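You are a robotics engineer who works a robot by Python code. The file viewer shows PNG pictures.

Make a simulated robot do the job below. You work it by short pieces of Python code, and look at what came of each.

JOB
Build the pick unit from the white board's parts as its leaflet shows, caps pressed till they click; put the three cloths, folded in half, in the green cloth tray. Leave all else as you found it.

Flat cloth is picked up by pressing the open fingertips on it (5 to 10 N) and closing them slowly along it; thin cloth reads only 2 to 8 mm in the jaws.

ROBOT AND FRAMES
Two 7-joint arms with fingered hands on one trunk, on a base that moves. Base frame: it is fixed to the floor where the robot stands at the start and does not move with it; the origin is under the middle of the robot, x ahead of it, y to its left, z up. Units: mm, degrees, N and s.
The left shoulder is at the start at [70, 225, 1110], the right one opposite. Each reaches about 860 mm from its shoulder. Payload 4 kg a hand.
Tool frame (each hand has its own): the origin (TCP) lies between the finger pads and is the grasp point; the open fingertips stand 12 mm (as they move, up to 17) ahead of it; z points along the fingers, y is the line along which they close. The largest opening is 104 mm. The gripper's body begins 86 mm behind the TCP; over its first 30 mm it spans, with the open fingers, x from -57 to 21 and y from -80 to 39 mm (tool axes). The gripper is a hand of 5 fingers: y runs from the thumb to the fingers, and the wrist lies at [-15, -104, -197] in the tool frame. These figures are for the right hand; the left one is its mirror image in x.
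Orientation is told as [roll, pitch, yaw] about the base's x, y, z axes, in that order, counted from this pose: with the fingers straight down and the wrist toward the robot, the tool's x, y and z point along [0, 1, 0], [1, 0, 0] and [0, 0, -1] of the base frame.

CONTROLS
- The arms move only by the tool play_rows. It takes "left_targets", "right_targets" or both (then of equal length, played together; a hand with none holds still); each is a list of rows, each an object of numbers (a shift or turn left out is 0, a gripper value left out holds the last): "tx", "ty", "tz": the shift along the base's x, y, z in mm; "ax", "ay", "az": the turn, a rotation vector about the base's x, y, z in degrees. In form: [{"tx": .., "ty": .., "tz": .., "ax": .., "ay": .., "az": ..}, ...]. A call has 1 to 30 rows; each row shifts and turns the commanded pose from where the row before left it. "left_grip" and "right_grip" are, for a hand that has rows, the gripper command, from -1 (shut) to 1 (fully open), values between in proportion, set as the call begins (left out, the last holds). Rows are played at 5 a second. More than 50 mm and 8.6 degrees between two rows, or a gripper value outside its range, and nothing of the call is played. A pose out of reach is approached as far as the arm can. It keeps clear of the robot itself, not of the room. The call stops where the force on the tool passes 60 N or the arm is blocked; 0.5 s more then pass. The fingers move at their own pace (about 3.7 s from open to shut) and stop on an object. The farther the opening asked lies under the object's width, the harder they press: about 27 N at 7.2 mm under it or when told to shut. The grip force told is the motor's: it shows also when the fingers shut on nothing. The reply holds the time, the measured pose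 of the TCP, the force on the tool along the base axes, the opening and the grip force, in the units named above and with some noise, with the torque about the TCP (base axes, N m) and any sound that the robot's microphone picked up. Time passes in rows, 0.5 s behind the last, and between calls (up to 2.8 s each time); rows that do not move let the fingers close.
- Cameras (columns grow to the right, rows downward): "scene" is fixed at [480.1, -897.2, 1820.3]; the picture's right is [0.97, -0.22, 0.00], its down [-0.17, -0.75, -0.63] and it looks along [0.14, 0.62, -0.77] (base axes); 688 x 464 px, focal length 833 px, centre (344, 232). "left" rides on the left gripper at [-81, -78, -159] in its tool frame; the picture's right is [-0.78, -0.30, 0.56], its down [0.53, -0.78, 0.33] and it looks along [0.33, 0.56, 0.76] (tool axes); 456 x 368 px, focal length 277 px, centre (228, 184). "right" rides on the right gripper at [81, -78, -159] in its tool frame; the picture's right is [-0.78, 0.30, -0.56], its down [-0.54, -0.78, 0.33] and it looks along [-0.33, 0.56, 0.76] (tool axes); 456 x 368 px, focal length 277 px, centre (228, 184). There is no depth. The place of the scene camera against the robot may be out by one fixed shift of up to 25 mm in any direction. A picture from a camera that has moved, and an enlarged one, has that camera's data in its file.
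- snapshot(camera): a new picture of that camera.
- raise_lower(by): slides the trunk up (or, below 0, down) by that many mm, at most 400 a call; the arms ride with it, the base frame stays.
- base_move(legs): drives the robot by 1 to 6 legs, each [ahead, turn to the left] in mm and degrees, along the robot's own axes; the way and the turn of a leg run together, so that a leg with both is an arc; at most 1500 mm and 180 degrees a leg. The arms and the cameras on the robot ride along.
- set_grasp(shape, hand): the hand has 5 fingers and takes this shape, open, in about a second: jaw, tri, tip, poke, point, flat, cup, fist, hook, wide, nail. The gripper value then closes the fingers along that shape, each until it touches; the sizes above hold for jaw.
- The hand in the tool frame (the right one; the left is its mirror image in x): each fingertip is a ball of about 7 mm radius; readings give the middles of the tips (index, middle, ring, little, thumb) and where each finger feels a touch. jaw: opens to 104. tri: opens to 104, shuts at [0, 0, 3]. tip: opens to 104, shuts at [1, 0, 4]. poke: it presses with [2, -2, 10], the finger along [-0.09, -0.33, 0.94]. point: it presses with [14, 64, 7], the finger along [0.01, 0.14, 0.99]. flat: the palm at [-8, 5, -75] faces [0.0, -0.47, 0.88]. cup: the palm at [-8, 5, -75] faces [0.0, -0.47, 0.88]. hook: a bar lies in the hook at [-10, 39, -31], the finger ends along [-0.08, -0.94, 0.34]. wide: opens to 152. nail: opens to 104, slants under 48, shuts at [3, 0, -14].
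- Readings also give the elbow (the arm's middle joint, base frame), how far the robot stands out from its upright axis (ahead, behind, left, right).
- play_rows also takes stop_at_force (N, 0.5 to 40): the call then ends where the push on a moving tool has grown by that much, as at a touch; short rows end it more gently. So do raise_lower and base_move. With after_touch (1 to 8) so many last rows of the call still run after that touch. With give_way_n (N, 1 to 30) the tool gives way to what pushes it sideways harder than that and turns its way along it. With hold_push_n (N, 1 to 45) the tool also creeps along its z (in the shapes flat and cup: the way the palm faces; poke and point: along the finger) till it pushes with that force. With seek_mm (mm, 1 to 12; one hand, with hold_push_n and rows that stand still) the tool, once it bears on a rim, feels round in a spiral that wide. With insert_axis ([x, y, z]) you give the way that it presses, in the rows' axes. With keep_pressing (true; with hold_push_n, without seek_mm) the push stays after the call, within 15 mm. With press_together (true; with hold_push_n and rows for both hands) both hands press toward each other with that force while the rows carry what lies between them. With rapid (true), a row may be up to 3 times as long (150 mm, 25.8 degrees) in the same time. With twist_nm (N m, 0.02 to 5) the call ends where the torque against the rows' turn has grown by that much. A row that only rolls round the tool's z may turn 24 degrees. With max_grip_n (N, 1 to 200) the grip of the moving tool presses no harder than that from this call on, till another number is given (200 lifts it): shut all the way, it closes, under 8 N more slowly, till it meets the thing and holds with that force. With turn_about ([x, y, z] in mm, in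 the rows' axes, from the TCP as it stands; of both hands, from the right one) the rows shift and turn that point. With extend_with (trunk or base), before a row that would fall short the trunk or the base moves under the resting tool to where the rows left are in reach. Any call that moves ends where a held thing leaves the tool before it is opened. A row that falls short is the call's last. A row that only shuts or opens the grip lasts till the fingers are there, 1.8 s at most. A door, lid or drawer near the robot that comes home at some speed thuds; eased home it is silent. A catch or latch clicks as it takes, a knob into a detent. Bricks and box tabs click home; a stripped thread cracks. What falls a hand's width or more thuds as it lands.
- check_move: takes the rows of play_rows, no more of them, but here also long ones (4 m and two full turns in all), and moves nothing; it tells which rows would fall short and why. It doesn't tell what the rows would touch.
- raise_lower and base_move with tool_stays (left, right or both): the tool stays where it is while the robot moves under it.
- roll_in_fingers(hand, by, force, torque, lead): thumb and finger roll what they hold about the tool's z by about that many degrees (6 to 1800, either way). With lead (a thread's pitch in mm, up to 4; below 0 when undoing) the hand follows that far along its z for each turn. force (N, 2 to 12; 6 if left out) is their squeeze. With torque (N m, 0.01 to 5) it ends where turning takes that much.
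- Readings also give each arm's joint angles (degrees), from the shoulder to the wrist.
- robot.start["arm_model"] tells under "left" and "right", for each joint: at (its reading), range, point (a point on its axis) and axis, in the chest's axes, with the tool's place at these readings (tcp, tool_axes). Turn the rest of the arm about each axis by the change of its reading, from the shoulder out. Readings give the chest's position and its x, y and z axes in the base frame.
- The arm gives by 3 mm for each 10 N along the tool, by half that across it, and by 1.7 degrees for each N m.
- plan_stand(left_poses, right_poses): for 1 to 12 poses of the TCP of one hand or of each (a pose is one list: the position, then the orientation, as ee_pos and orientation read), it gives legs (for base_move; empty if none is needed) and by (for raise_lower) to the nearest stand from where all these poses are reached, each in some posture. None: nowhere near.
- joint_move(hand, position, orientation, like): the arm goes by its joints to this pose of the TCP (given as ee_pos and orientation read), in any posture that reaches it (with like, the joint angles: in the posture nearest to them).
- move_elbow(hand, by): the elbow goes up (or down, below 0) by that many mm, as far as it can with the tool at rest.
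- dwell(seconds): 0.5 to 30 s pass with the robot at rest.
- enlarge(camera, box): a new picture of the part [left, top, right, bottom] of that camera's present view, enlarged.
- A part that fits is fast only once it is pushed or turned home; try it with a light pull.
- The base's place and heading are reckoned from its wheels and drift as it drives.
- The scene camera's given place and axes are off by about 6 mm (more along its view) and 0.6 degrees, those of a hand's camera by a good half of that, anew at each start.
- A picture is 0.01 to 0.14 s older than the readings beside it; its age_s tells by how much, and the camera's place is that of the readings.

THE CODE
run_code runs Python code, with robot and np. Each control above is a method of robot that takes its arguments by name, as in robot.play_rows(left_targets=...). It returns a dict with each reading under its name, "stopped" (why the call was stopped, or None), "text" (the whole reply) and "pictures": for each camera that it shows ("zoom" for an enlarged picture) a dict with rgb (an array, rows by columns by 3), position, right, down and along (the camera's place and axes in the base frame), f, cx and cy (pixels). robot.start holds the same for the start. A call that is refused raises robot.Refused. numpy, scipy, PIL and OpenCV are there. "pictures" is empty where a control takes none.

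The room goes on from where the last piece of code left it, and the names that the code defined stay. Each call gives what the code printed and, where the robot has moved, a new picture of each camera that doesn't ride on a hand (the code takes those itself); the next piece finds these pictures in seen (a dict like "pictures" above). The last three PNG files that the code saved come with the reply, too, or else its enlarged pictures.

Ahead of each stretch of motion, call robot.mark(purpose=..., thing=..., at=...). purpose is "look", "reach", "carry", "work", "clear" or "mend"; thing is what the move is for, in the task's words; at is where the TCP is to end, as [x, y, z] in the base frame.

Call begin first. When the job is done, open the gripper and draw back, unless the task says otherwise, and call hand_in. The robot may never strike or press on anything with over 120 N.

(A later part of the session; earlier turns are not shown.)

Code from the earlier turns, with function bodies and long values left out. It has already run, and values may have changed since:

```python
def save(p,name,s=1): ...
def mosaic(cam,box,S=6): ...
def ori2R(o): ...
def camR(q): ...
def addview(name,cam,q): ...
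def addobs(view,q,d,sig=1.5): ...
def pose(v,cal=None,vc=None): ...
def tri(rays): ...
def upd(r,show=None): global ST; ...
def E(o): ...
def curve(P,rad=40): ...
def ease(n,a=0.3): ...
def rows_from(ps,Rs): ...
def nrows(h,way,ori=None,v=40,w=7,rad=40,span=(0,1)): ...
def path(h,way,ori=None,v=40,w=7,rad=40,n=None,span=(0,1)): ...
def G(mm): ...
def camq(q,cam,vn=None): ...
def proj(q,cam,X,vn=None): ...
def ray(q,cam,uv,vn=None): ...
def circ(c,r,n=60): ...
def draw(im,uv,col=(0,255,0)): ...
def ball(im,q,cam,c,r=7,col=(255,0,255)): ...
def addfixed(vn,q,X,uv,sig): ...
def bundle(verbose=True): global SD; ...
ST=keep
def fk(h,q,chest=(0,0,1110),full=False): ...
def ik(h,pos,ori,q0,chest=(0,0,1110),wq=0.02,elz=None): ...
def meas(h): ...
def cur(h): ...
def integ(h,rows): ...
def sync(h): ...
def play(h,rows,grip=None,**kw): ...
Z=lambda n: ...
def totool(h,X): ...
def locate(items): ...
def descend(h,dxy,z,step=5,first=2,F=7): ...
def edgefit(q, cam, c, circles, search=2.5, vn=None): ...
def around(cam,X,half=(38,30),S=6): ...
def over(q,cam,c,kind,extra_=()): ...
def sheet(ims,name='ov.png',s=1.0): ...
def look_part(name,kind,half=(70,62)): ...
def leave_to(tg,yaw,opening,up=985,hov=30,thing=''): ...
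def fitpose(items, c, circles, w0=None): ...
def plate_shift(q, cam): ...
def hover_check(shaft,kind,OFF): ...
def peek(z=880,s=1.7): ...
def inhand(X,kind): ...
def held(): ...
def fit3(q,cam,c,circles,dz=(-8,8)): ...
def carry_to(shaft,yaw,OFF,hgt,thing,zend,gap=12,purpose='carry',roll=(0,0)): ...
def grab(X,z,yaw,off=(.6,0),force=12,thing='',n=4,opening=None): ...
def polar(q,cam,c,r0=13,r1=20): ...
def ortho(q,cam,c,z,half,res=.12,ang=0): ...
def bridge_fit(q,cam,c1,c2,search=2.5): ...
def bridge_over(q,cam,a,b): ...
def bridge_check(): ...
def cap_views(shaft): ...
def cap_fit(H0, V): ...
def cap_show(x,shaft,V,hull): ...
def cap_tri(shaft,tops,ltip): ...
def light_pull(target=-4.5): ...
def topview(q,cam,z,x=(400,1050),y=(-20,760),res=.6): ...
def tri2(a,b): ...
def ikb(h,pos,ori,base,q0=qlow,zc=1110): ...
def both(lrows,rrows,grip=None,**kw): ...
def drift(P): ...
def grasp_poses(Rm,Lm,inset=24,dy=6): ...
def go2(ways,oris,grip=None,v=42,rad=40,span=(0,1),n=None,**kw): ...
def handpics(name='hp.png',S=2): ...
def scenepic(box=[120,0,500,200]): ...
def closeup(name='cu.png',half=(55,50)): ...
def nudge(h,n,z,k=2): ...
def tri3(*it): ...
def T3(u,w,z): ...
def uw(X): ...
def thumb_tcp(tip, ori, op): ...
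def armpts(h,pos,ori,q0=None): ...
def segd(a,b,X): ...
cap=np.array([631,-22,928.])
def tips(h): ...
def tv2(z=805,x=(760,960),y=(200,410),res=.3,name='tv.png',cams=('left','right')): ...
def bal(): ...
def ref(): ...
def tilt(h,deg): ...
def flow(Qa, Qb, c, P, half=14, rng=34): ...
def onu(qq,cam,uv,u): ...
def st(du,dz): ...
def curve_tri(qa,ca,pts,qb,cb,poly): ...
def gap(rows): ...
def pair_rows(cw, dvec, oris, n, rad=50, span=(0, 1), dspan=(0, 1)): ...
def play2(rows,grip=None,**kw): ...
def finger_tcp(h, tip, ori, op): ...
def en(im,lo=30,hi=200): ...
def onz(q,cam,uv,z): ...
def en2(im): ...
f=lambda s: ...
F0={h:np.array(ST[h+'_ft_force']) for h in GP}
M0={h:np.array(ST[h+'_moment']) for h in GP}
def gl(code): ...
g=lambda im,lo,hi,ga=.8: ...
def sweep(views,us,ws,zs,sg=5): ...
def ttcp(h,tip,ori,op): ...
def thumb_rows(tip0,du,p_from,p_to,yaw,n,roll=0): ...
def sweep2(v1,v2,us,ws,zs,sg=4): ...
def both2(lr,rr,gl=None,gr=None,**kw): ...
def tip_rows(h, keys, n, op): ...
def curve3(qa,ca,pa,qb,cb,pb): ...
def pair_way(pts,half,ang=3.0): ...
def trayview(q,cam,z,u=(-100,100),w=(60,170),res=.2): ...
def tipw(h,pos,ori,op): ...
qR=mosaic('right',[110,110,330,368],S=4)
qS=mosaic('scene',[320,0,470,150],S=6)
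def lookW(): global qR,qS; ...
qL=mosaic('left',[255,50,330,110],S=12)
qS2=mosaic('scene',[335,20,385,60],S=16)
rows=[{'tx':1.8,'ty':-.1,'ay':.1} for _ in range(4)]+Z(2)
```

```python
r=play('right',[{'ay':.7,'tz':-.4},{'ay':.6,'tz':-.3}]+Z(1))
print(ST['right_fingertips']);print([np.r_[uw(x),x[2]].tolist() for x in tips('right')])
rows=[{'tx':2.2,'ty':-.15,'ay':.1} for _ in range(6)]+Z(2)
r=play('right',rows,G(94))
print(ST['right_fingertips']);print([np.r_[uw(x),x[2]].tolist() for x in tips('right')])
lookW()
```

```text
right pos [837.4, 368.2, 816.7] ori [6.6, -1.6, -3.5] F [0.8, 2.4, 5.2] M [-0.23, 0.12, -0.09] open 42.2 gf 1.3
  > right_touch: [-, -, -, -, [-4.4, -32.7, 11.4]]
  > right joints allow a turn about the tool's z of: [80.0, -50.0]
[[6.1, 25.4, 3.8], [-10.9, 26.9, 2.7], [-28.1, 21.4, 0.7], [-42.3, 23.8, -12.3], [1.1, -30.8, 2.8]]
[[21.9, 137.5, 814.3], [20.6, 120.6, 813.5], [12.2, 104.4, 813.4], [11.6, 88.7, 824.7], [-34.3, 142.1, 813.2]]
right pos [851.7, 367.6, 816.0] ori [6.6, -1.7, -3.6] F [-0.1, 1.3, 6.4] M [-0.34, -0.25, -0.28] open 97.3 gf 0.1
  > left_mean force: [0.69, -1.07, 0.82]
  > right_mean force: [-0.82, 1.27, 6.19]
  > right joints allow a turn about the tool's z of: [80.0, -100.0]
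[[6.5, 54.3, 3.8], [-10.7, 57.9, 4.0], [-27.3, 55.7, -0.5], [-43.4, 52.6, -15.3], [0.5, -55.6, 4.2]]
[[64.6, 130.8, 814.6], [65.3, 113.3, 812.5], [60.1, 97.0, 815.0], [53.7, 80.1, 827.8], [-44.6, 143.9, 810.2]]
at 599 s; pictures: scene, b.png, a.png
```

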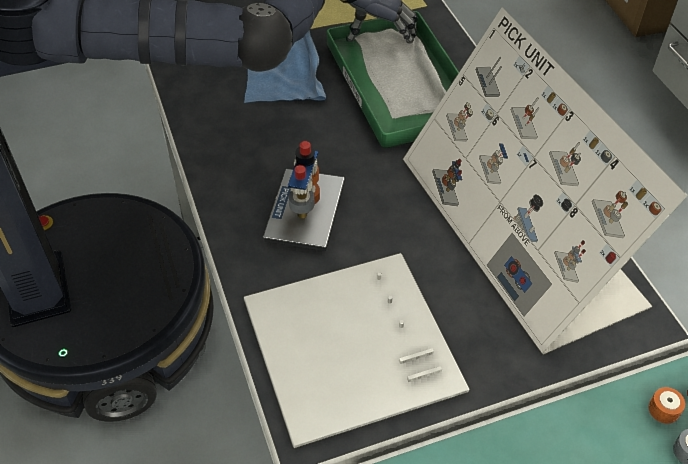

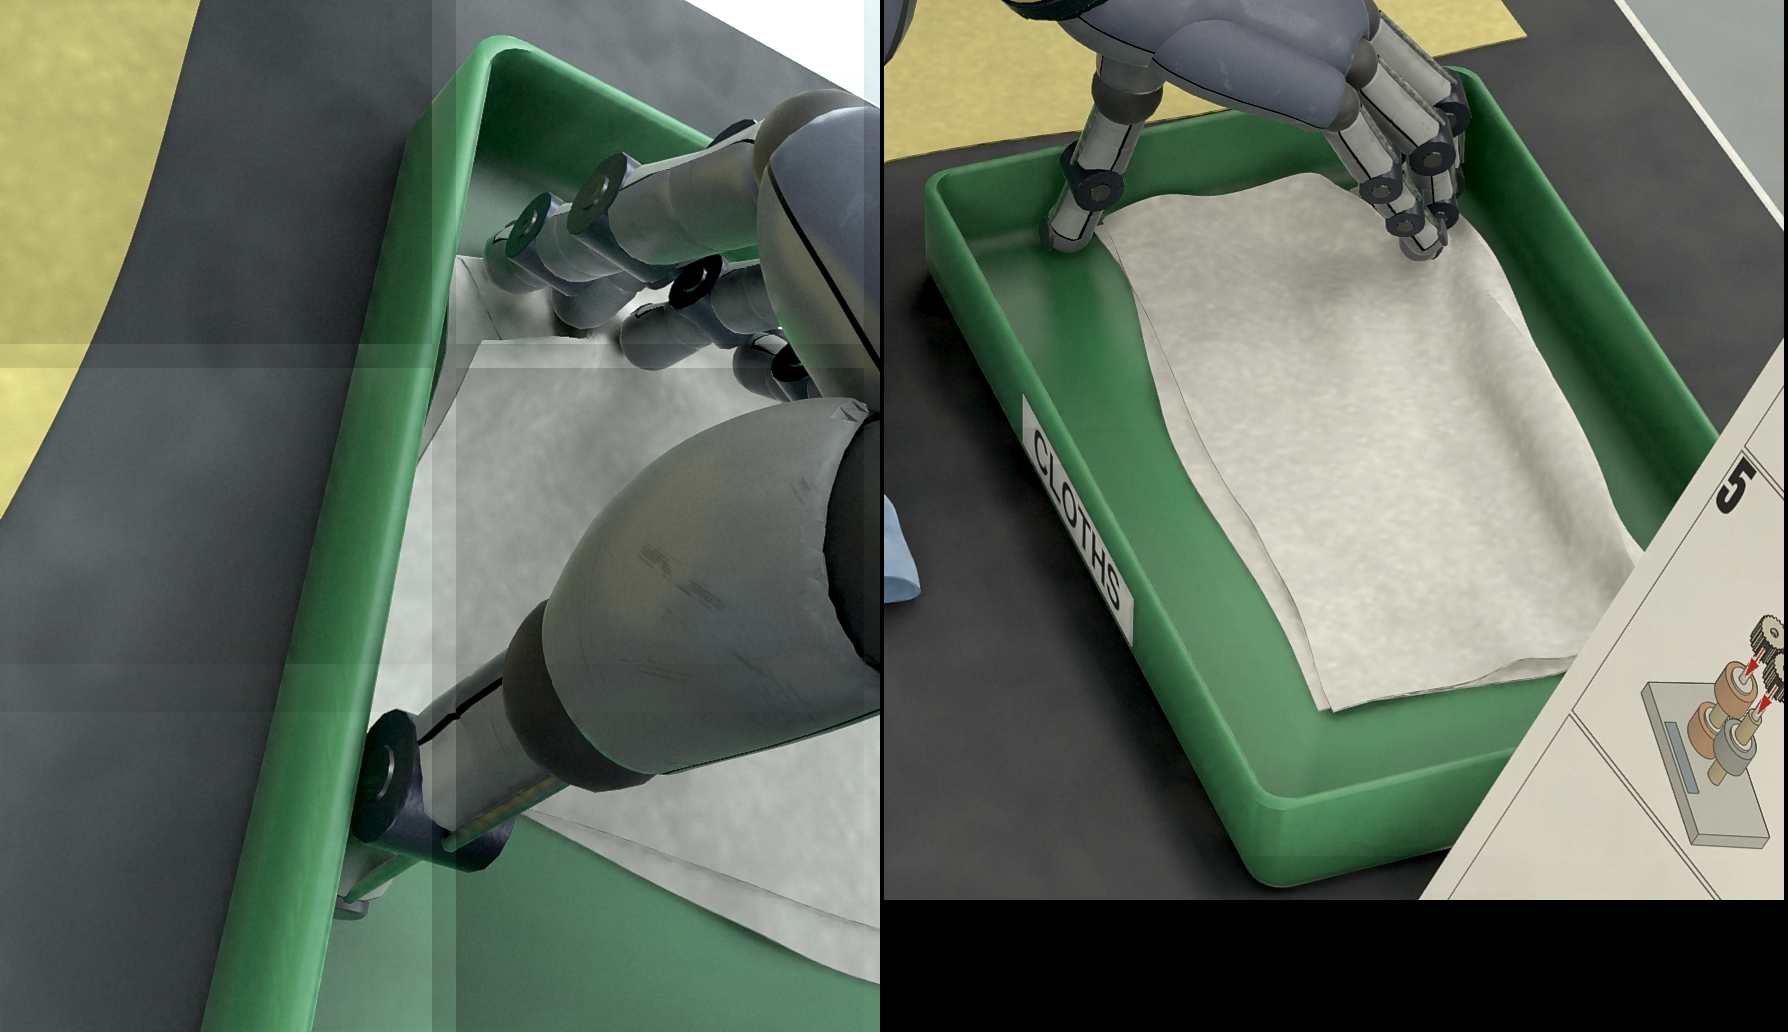

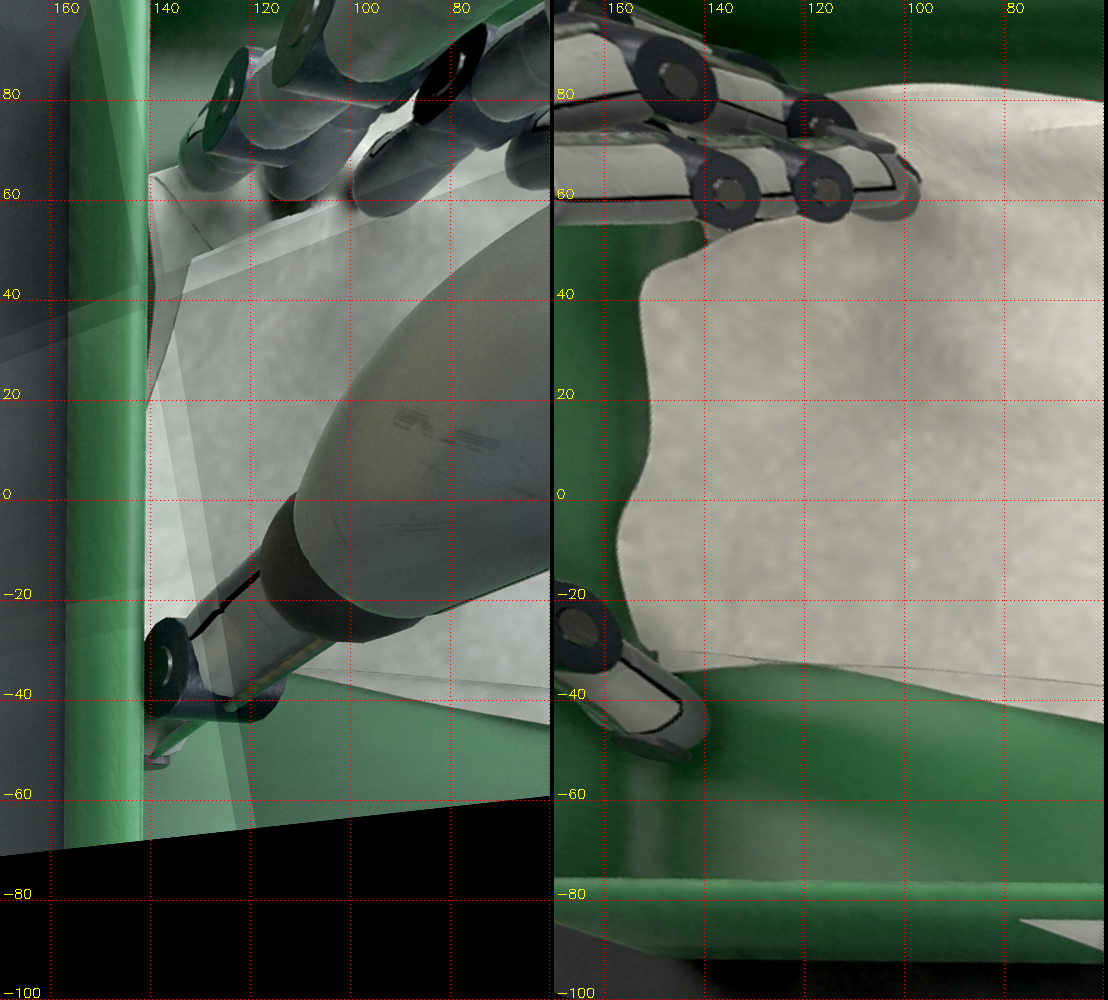

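```python
robot.mark(purpose='clear',thing='white cloth',at=[850,367,880])
r=play('right',[{'tz':3.},{'tz':8.},{'tz':16.},{'tz':20.,'tx':-3},{'tz':12.,'tx':-3}])
qR=mosaic('right',[130,130,456,368],S=3);qS=mosaic('scene',[320,0,470,150],S=6)
sheet([g(qR['rgb'],10,200),g(qS['rgb'],10,200)],'b.png')
sheet([trayview(qR,'right',808,w=(-160,170),res=.35),trayview(qS,'scene',808,w=(-160,170),res=.35)],'a.png')
```

```text
right pos [845.0, 367.4, 872.5] ori [6.6, -1.2, -3.6] F [-1.5, 0.7, 1.5] M [-0.1, -0.08, -0.26] open 95.0 gf 0.0
  > right joints allow a turn about the tool's z of: [80.0, -110.0]
at 600 s; pictures: scene, b.png, a.png
```

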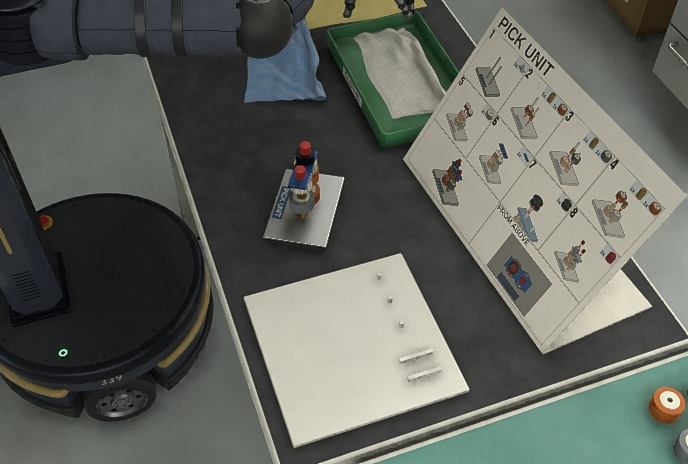

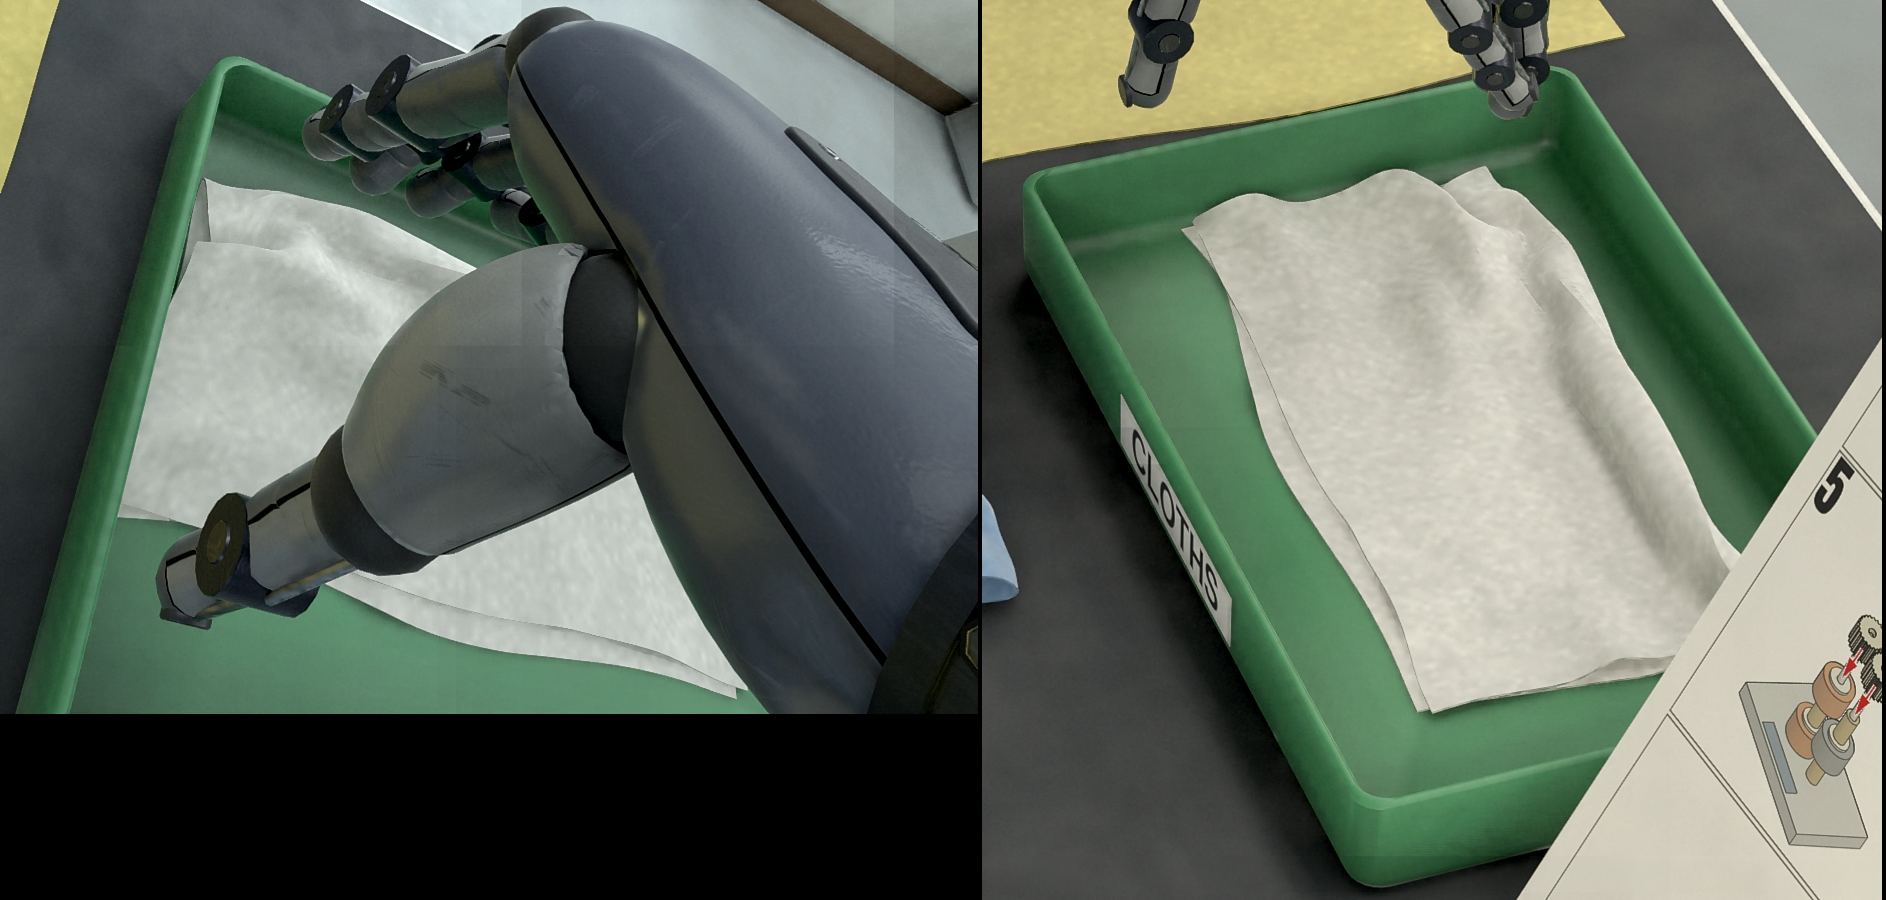

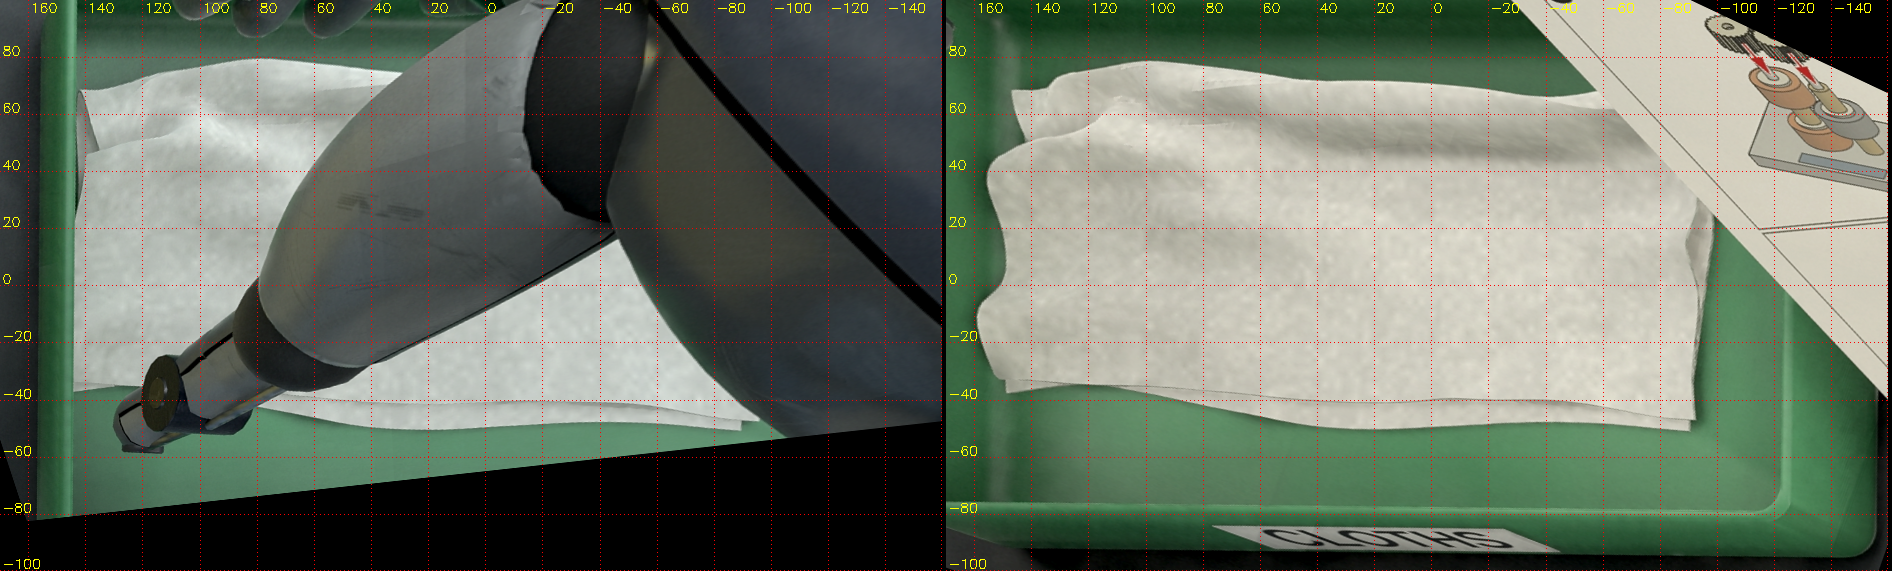

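```python
qL=mosaic('left',[230,0,456,300],S=4);qS=mosaic('scene',[220,10,350,120],S=8)
sheet([g(qL['rgb'],10,180),g(qS['rgb'],10,200)],'b.png')
sheet([g(topview(qL,'left',803,x=(520,760),y=(180,500),res=.4),10,180),g(topview(qS,'scene',803,x=(520,760),y=(180,500),res=.4),10,200)],'a.png')
```

```text
at 600 s; pictures: b.png, a.png
```

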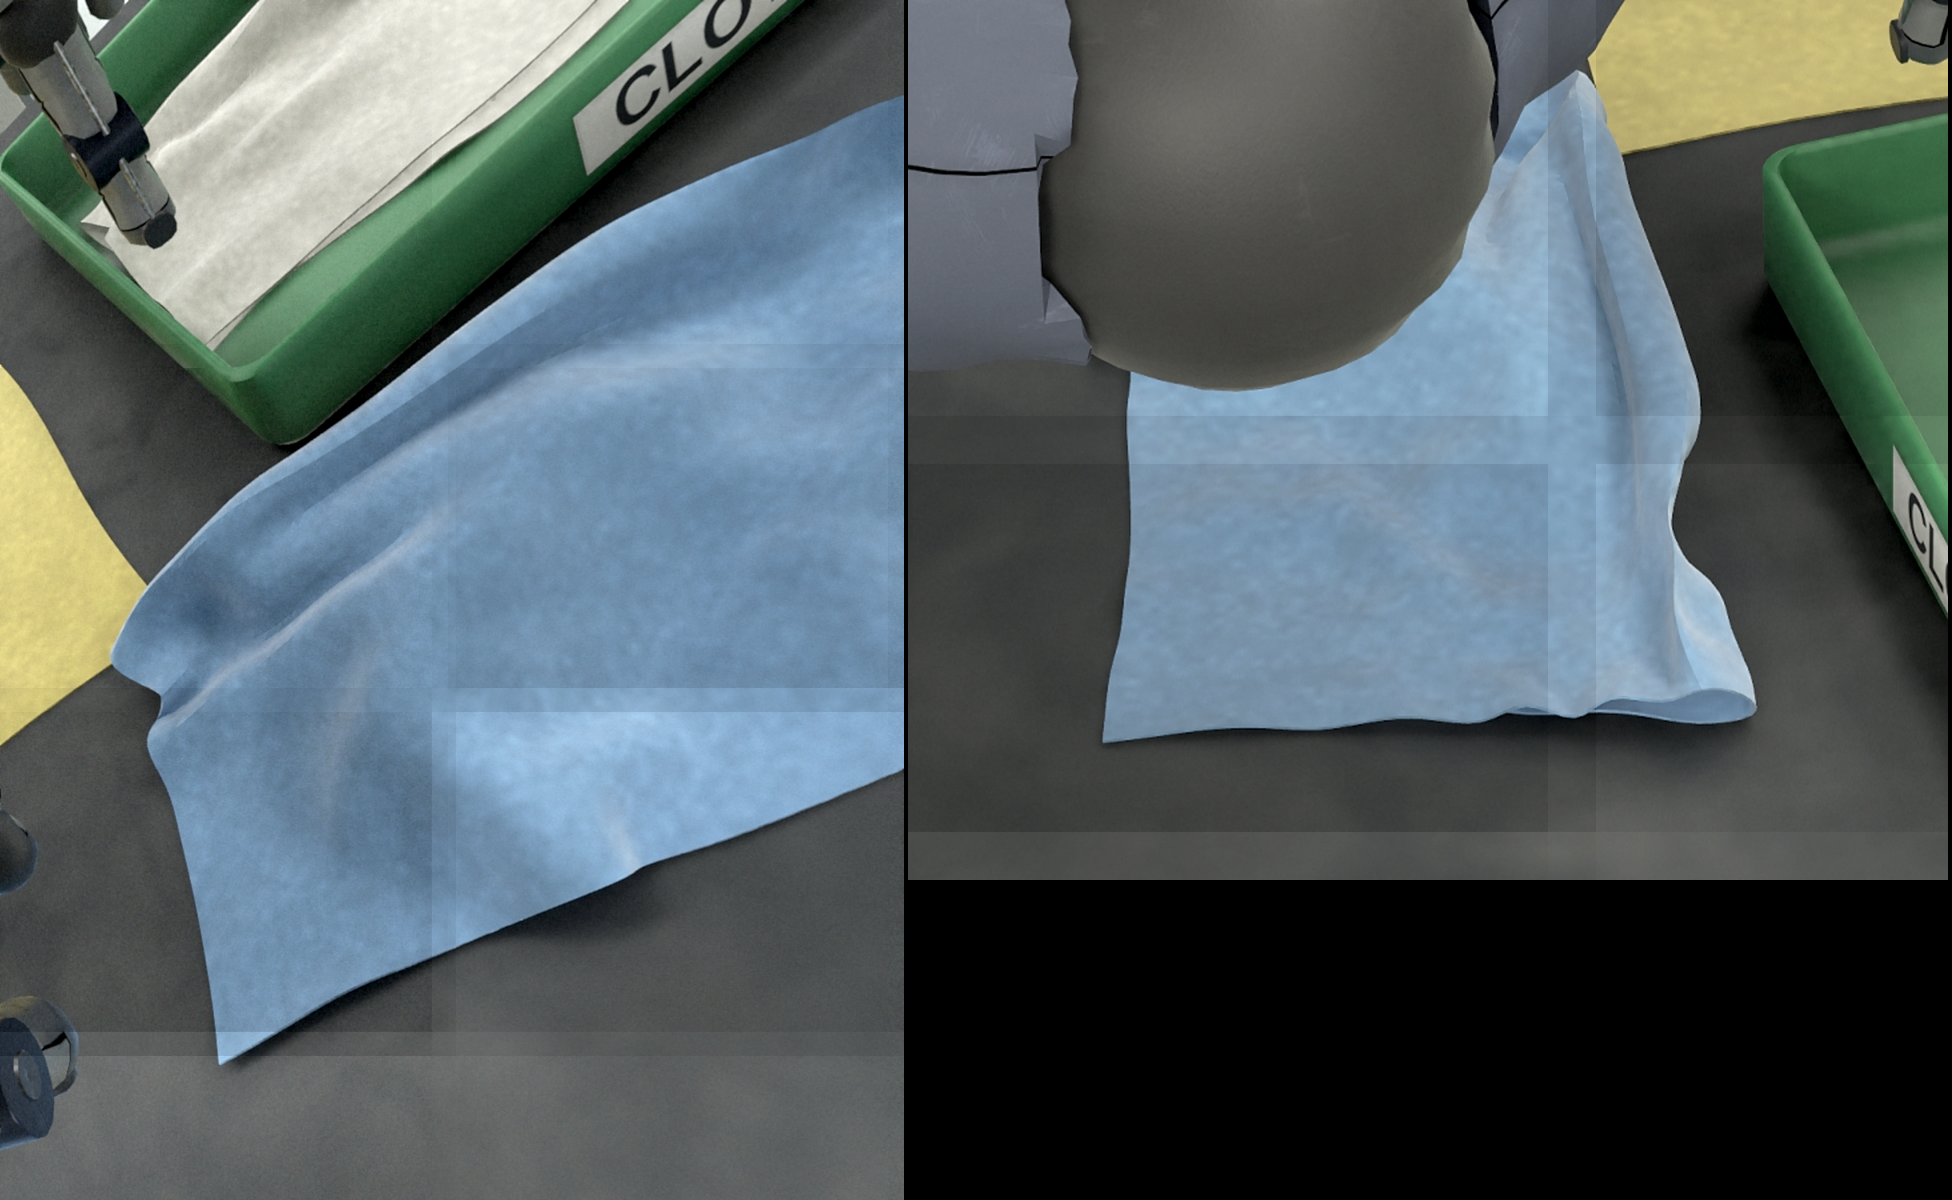

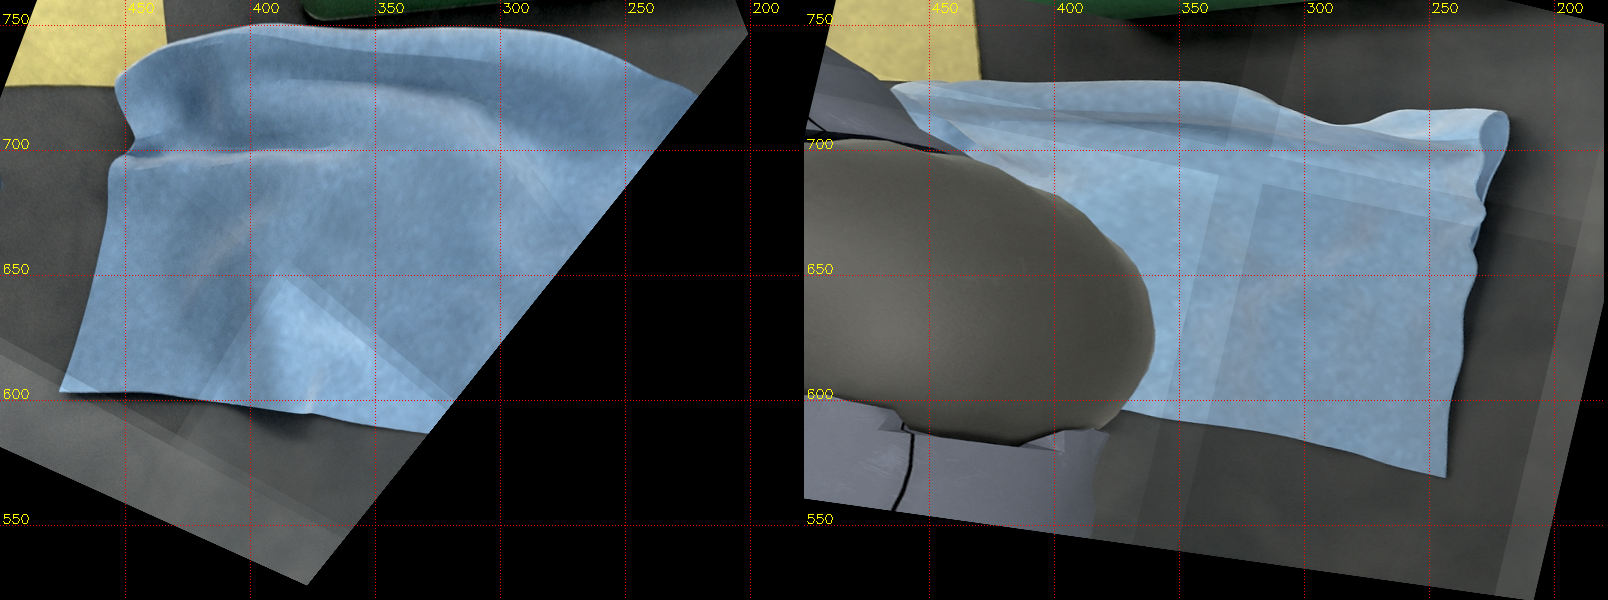

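```python
cR=onz(qS,'scene',(1104-908,741),803);cL=onz(qL,'left',(220,1064),803);print(cR,cL,np.linalg.norm(cR-cL))
print('edge pts L',[onz(qL,'left',p,803).round(0)[:2].tolist() for p in [(300,1015),(400,965),(550,905),(900,770),(205,930),(175,810)]])
print('edge pts S',[onz(qS,'scene',(p[0]-908,p[1]),803).round(0)[:2].tolist() for p in [(1118,640),(1130,530),(1128,400),(1240,729),(1400,719),(1500,713)]])
e_=(cL-cR)[:2]/np.linalg.norm((cL-cR)[:2]);f_=np.array([e_[1],-e_[0]])
GP,ang=grasp_poses(cR[:2]+f_*29,cL[:2]+f_*29,inset=22,dy=6);print(GP,ang)
for h in GP:
    q,e,P=armpts(h,np.r_[GP[h][0],812],[0,0,GP[h][1]]);print(h,q.round(0),round(e,2),round(segd(P[3],P[5],cap)))
for u_,z_ in [(-130,1025),(-55,1015),(10,950),(70,890),(-35,832)]:
    for pit in (0,-15,-30,-45):
        o=[]
        for h,w_,yw in(('left',108,0),('right',-97,12)):
            q,e,P=armpts(h,T3(u_,w_,z_),[0,pit,yw]);o.append((round(e,1),q.round(0)[3:].tolist()))
        print(u_,z_,pit,o)
print([j['range'] for j in robot.start['arm_model']['left']['joints']] if 'joints' in robot.start['arm_model']['left'] else robot.start['arm_model']['left'])
```

```text
[567.91 246.48 803.  ] [603.42 476.27 803.  ] 232.51403613685062
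edge pts L [[604.0, 454.0], [602.0, 428.0], [597.0, 395.0], [587.0, 329.0], [635.0, 465.0], [670.0, 458.0]]
edge pts S [[577.0, 280.0], [585.0, 318.0], [593.0, 365.0], [599.0, 243.0], [635.0, 238.0], [657.0, 235.0]]
{'right': (array([599.93, 263.8 ]), np.float64(-2.7842715790210804)), 'left': (array([628.72, 450.1 ]), np.float64(-14.78427157902108))} -8.78427157902108
right [  81.   43. -104.  136.   35.  -91.  107.] 0.01 166
left [ 73.  37. -92. 122.  38. -73.  71.] 0.0 529
-130 1025 0 [(np.float64(0.0), [91.0, 58.0, -96.0, 73.0]), (np.float64(0.0), [111.0, 77.0, -76.0, 41.0])]
-130 1025 -15 [(np.float64(0.0), [103.0, 44.0, -95.0, 82.0]), (np.float64(0.0), [122.0, 62.0, -63.0, 50.0])]
-130 1025 -30 [(np.float64(0.0), [111.0, 26.0, -97.0, 89.0]), (np.float64(0.0), [131.0, 39.0, -52.0, 64.0])]
-130 1025 -45 [(np.float64(0.0), [116.0, 7.0, -100.0, 95.0]), (np.float64(0.0), [136.0, 5.0, -45.0, 86.0])]
-55 1015 0 [(np.float64(0.0), [74.0, 56.0, -88.0, 62.0]), (np.float64(0.0), [95.0, 76.0, -71.0, 35.0])]
-55 1015 -15 [(np.float64(0.0), [88.0, 43.0, -84.0, 74.0]), (np.float64(0.0), [107.0, 62.0, -57.0, 46.0])]
-55 1015 -30 [(np.float64(0.0), [98.0, 25.0, -84.0, 84.0]), (np.float64(0.0), [116.0, 38.0, -46.0, 62.0])]
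-55 1015 -45 [(np.float64(0.0), [103.0, 5.0, -86.0, 92.0]), (np.float64(0.0), [121.0, 5.0, -41.0, 85.0])]
10 950 0 [(np.float64(0.0), [57.0, 53.0, -76.0, 54.0]), (np.float64(0.0), [80.0, 74.0, -62.0, 30.0])]
10 950 -15 [(np.float64(0.0), [74.0, 38.0, -71.0, 70.0]), (np.float64(0.0), [93.0, 58.0, -46.0, 46.0])]
10 950 -30 [(np.float64(0.0), [83.0, 19.0, -71.0, 84.0]), (np.float64(0.0), [101.0, 28.0, -37.0, 68.0])]
10 950 -45 [(np.float64(0.0), [87.0, -2.0, -73.0, 96.0]), (np.float64(0.0), [105.0, -8.0, -35.0, 92.0])]
70 890 0 [(np.float64(0.1), [25.0, 53.0, -61.0, 38.0]), (np.float64(0.0), [59.0, 74.0, -54.0, 20.0])]
70 890 -15 [(np.float64(0.0), [53.0, 38.0, -57.0, 64.0]), (np.float64(0.0), [75.0, 59.0, -36.0, 42.0])]
70 890 -30 [(np.float64(0.0), [64.0, 15.0, -56.0, 84.0]), (np.float64(0.0), [84.0, 23.0, -28.0, 71.0])]
70 890 -45 [(np.float64(0.0), [68.0, -7.0, -59.0, 102.0]), (np.float64(0.0), [86.0, -17.0, -27.0, 94.0])]
-35 832 0 [(np.float64(0.0), [70.0, 44.0, -72.0, 67.0]), (np.float64(0.0), [91.0, 63.0, -48.0, 43.0])]
-35 832 -15 [(np.float64(0.0), [81.0, 26.0, -70.0, 82.0]), (np.float64(0.0), [100.0, 35.0, -38.0, 65.0])]
-35 832 -30 [(np.float64(0.0), [87.0, 5.0, -73.0, 95.0]), (np.float64(0.0), [105.0, -0.0, -36.0, 89.0])]
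-35 832 -45 [(np.float64(0.0), [87.0, -14.0, -77.0, 107.0]), (np.float64(0.0), [104.0, -37.0, -42.0, 120.0])]
{'at': [103.37, 7.59, -71.13, 73.59, 62.98, -97.18, 60.43], 'range': [[-66.0, 170.0], [-23.0, 147.0], [-147.0, 147.0], [2.0, 144.0], [-164.0, 164.0], [-115.0, 115.0], [-172.0, 172.0]], 'point': [[69.8, 155.2, 0.0], [69.8, 225.2, 0.0], [165.3, 238.3, 22.7], [389.0, 250.0, 82.6], [438.7, 172.3, 124.2], [505.6, -9.5, 207.4], [538.7, -9.4, 163.4]], 'axis': [[0.0, -1.0, 0.0002], [-0.2314, 0.0002, 0.9729], [-0.9643, -0.1321, -0.2294], [0.2605, -0.3208, -0.9106], [-0.3173, 0.8623, -0.3946], [-0.6939, -0.4947, -0.5231], [-0.6016, -0.0009, 0.7988]], 'slides': [False, False, False, False, False, False, False], 'tcp': [610.0, -24.3, 10.1], 'tool_axes': [[-0.0016, 1.0, -0.0001], [1.0, 0.0016, -0.0003], [-0.0003, -0.0001, -1.0]]}
at 600 s; pictures: none, as the robot has not moved
```

```python
GP={'right':(np.array([568+4+24.5,246.5+19-3.5]),0.5),'left':(np.array([602+4+23,476-19-10.]),-18.)}
print(np.linalg.norm(GP['left'][0]-GP['right'][0]))
ways=dict(right=[[800,330,905],np.r_[GP['right'][0]+[25,0],885],np.r_[GP['right'][0],845]],left=[np.r_[GP['left'][0]+[-5,10],880],np.r_[GP['left'][0],845]])
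oris={h:[0,0,GP[h][1]] for h in GP}
n=10
rows={'right':path('right',ways['right'],oris['right'],n=n,span=(0,.8)),'left':Z(4)+path('left',ways['left'],oris['left'],n=n-4,span=(0,.9))}
print(robot.check_move(left_targets=rows['left'],right_targets=rows['right'])['text'])
print(max(np.linalg.norm([r.get(k,0) for k in('tx','ty','tz')]) for r in rows['right']))
```

```text
187.83303756261836
every row is in reach
left fingertips at the last pose, as now bent (base frame): [[642.0, 436.0, 841.0], [648.0, 452.0, 841.0], [654.0, 467.0, 845.0], [660.0, 481.0, 857.0], [613.0, 452.0, 842.0]]
right fingertips at the last pose, as now bent (base frame): [[650.0, 268.0, 840.0], [650.0, 251.0, 840.0], [651.0, 235.0, 844.0], [649.0, 219.0, 860.0], [541.0, 261.0, 842.0]]
42.531393729167526
at 600 s; pictures: scene
```

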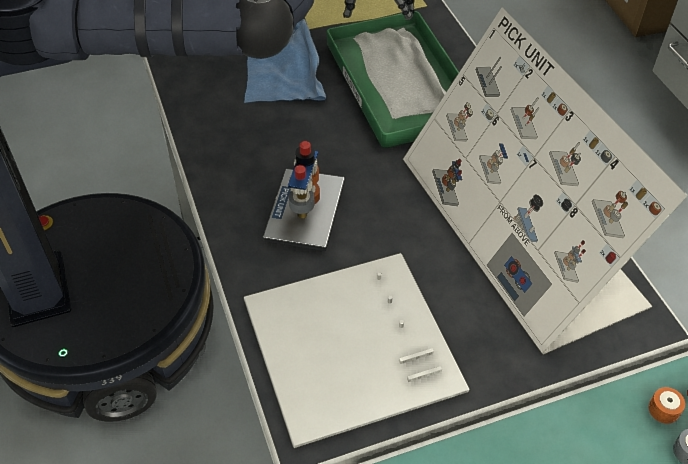

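```python
n=11
rows={'right':path('right',ways['right'],oris['right'],n=n,span=(0,.8)),'left':Z(5)+path('left',ways['left'],oris['left'],n=n-5,span=(0,.9))}
robot.mark(purpose='reach',thing='blue cloth',at=[596,262,812])
play2(rows,G(34))
qL=mosaic('left',[150,100,456,368],S=3);qR=mosaic('right',[0,100,306,368],S=3)
sheet([g(qL['rgb'],10,180),g(qR['rgb'],10,180)],'b.png')
sheet([g(topview(q,c,803,x=(530,740),y=(200,510),res=.35),10,180) for q,c in((qL,'left'),(qR,'right'))],'a.png')
for h in GP: print(tips(h)[[0,1,4]].tolist())
```

```text
left pos [628.9, 446.6, 844.4] ori [0.1, 0.0, -18.1] F [-0.2, -1.0, 0.5] M [0.24, 0.15, 0.15] open 35.0 gf 0.1
right pos [596.2, 262.0, 845.0] ori [-0.2, 0.3, 0.4] F [-1.4, 2.1, 0.9] M [-0.21, -0.23, -0.1] open 33.4 gf 0.0
  > left joints allow a turn about the tool's z of: [220.0, -110.0]
  > right joints allow a turn about the tool's z of: [70.0, -260.0]
[[619.8, 268.1, 841.6], [620.7, 251.1, 840.4], [571.0, 262.5, 842.5]]
[[650.5, 433.2, 840.4], [655.7, 449.5, 840.4], [605.3, 454.2, 841.0]]
at 603 s; pictures: scene, b.png, a.png
```

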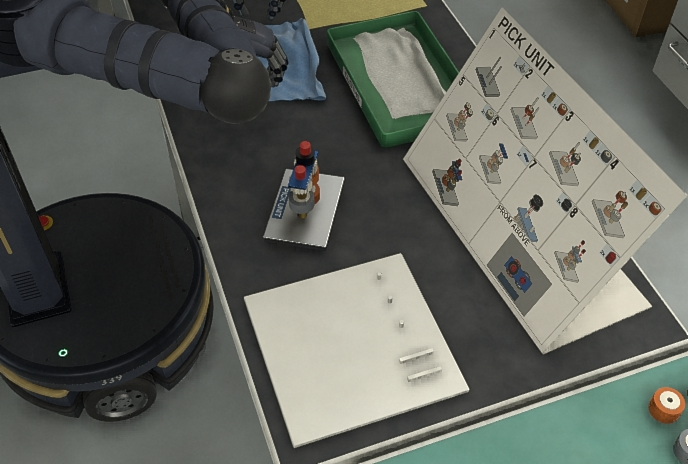

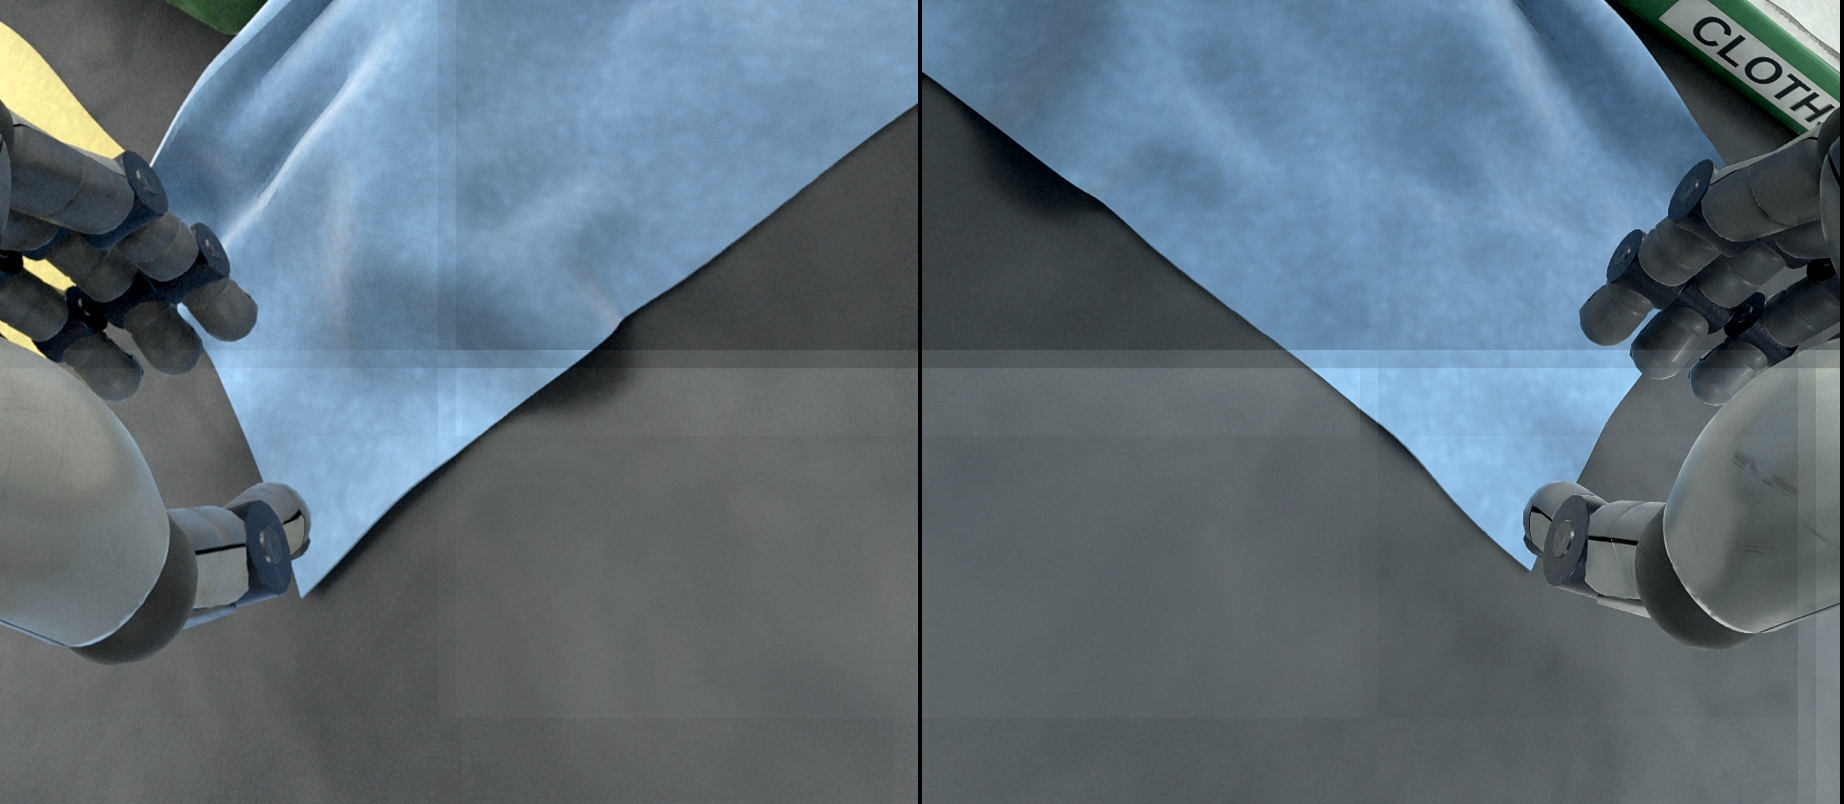

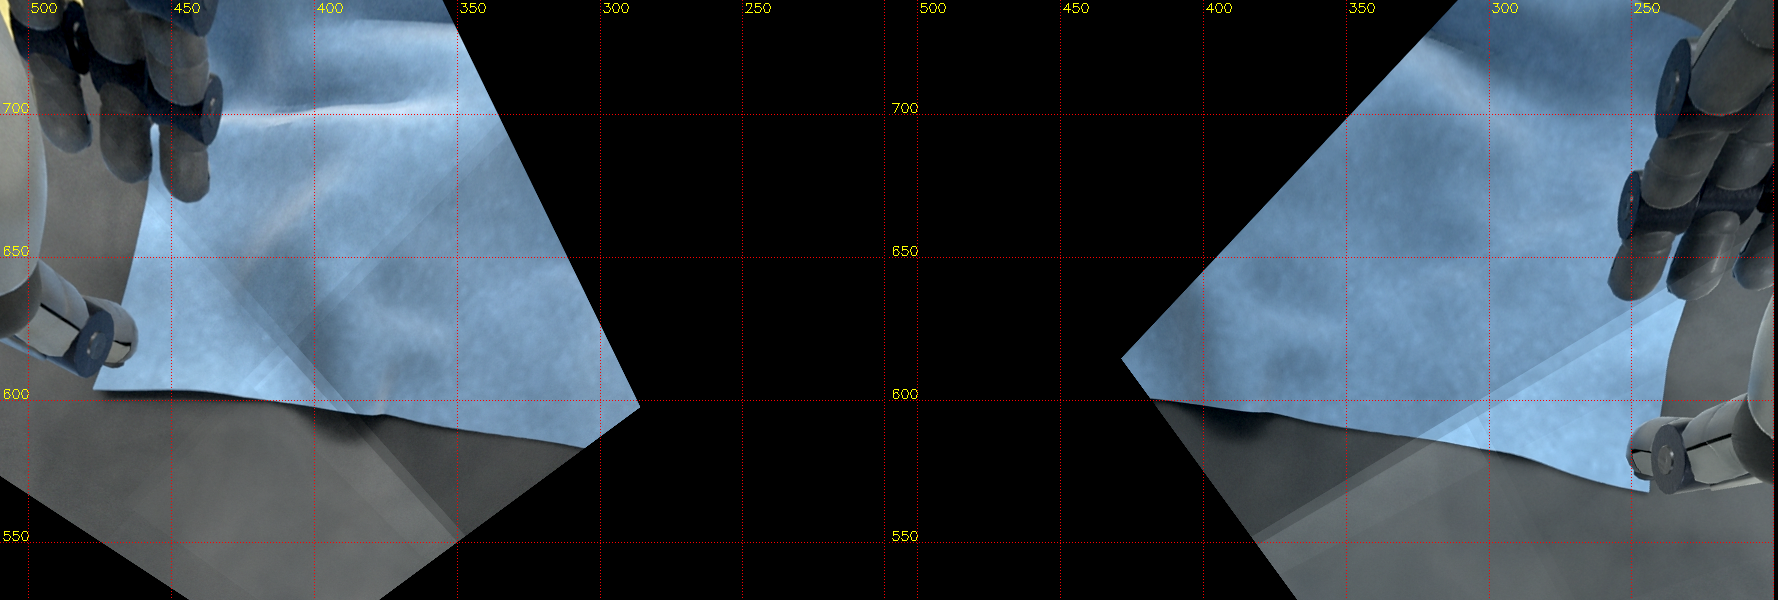

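```python
GP={'right':(np.array([602.2,262.0]),0.5),'left':(np.array([632.0,448.0]),-18.)}
for h in GP: F0[h]=np.array(ST[h+'_ft_force']);M0[h]=np.array(ST[h+'_moment'])
robot.mark(purpose='reach',thing='blue cloth',at=[602,262,812])
rows={h:path(h,[np.r_[GP[h][0],828],np.r_[GP[h][0],815.5]],[0,-.2,GP[h][1]],n=4,rad=8) for h in GP}
play2(rows)
r=both(Z(5),Z(5),hold_push_n=8)
for h in GP: print(tips(h)[[0,1,4]].tolist())
```

```text
left pos [632.2, 448.3, 816.0] ori [0.0, 0.0, -18.0] F [-0.3, -0.9, 0.9] M [0.18, 0.3, 0.05] open 35.0 gf 0.0
right pos [602.6, 262.0, 815.4] ori [0.2, -0.2, 0.4] F [-1.1, 2.3, 1.7] M [-0.24, -0.12, -0.08] open 33.4 gf 0.2
  > left joints allow a turn about the tool's z of: [220.0, -110.0]
  > right joints allow a turn about the tool's z of: [70.0, -70.0]
left pos [632.6, 447.7, 812.3] ori [0.1, -0.5, -18.0] F [-1.0, 0.2, 9.0] M [0.11, 0.13, 0.1] open 35.3 gf 0.0
right pos [602.2, 262.3, 812.4] ori [0.2, -0.3, 0.4] F [-0.3, 1.9, 7.0] M [-0.22, 0.06, -0.15] open 33.4 gf 0.1
  > left_mean force: [0.07, -0.82, 4.51]
  > right_mean force: [-0.55, 2.22, 4.05]
  > right_touch: [-, -, -, -, [3.6, -27.7, 12.9]]
  > left joints allow a turn about the tool's z of: [220.0, -110.0]
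  > right joints allow a turn about the tool's z of: [70.0, -70.0]
[[625.9, 268.4, 809.2], [626.7, 251.4, 808.0], [577.0, 262.8, 809.7]]
[[654.3, 434.4, 808.5], [659.5, 450.7, 808.5], [609.0, 455.3, 808.7]]
at 605 s; pictures: scene
```

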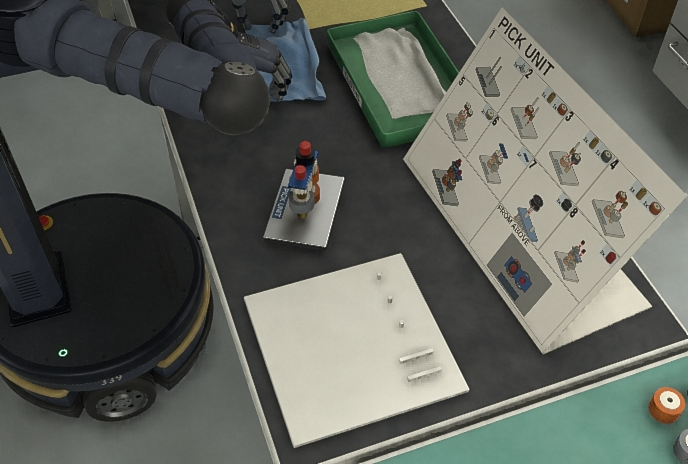

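```python
robot.mark(purpose='work',thing='blue cloth',at=[602,262,812])
r=both([tilt('left',.7)]+Z(1),[tilt('right',.8)]+Z(1),hold_push_n=8)
r=both(Z(8),Z(8),-1,hold_push_n=8,max_grip_n=17)
for h in GP: print(tips(h)[[0,1,4]].tolist())
qL=mosaic('left',[150,170,330,330],S=5);qR=mosaic('right',[126,170,306,330],S=5)
sheet([g(qL['rgb'],10,180),g(qR['rgb'],10,180)],'b.png')
```

```text
left pos [632.8, 448.0, 812.2] ori [-0.1, -0.1, -17.9] F [0.6, 1.0, 8.2] M [0.11, 0.25, 0.05] open 36.1 gf 0.0
right pos [602.4, 262.4, 812.3] ori [-0.1, 0.4, 0.4] F [-0.2, 0.3, 8.0] M [-0.22, -0.14, -0.02] open 33.8 gf 0.1
  > right_touch: [[9.6, 24.4, 12.0], -, -, -, -]
  > left joints allow a turn about the tool's z of: [220.0, -110.0]
  > right joints allow a turn about the tool's z of: [70.0, -70.0]
STOPPED: stopped in row 1 (left hand): the held thing left the tool; the commanded pose is now the measured one
left pos [633.1, 447.5, 812.2] ori [0.0, 0.0, -18.0] F [1.5, -0.6, 4.5] M [0.22, 0.31, -0.07] open 8.0 gf 0.0
right pos [604.3, 262.0, 813.1] ori [0.2, -0.1, 0.3] F [-0.4, 2.0, 1.7] M [-0.26, -0.05, -0.19] open 4.9 gf 0.0
  > left_touch: [-, -, -, -, [-4.3, -13.0, 11.4]]
  > left joints allow a turn about the tool's z of: [220.0, -110.0]
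  > right joints allow a turn about the tool's z of: [70.0, -70.0]
  > stopped in row 1 (left hand): the held thing left the tool; the commanded pose is now the measured one
[[619.4, 268.0, 809.4], [610.7, 251.5, 809.7], [593.8, 262.1, 810.1]]
[[642.1, 438.5, 808.6], [648.5, 454.4, 808.4], [624.0, 450.2, 809.1]]
at 607 s; pictures: scene, b.png
```

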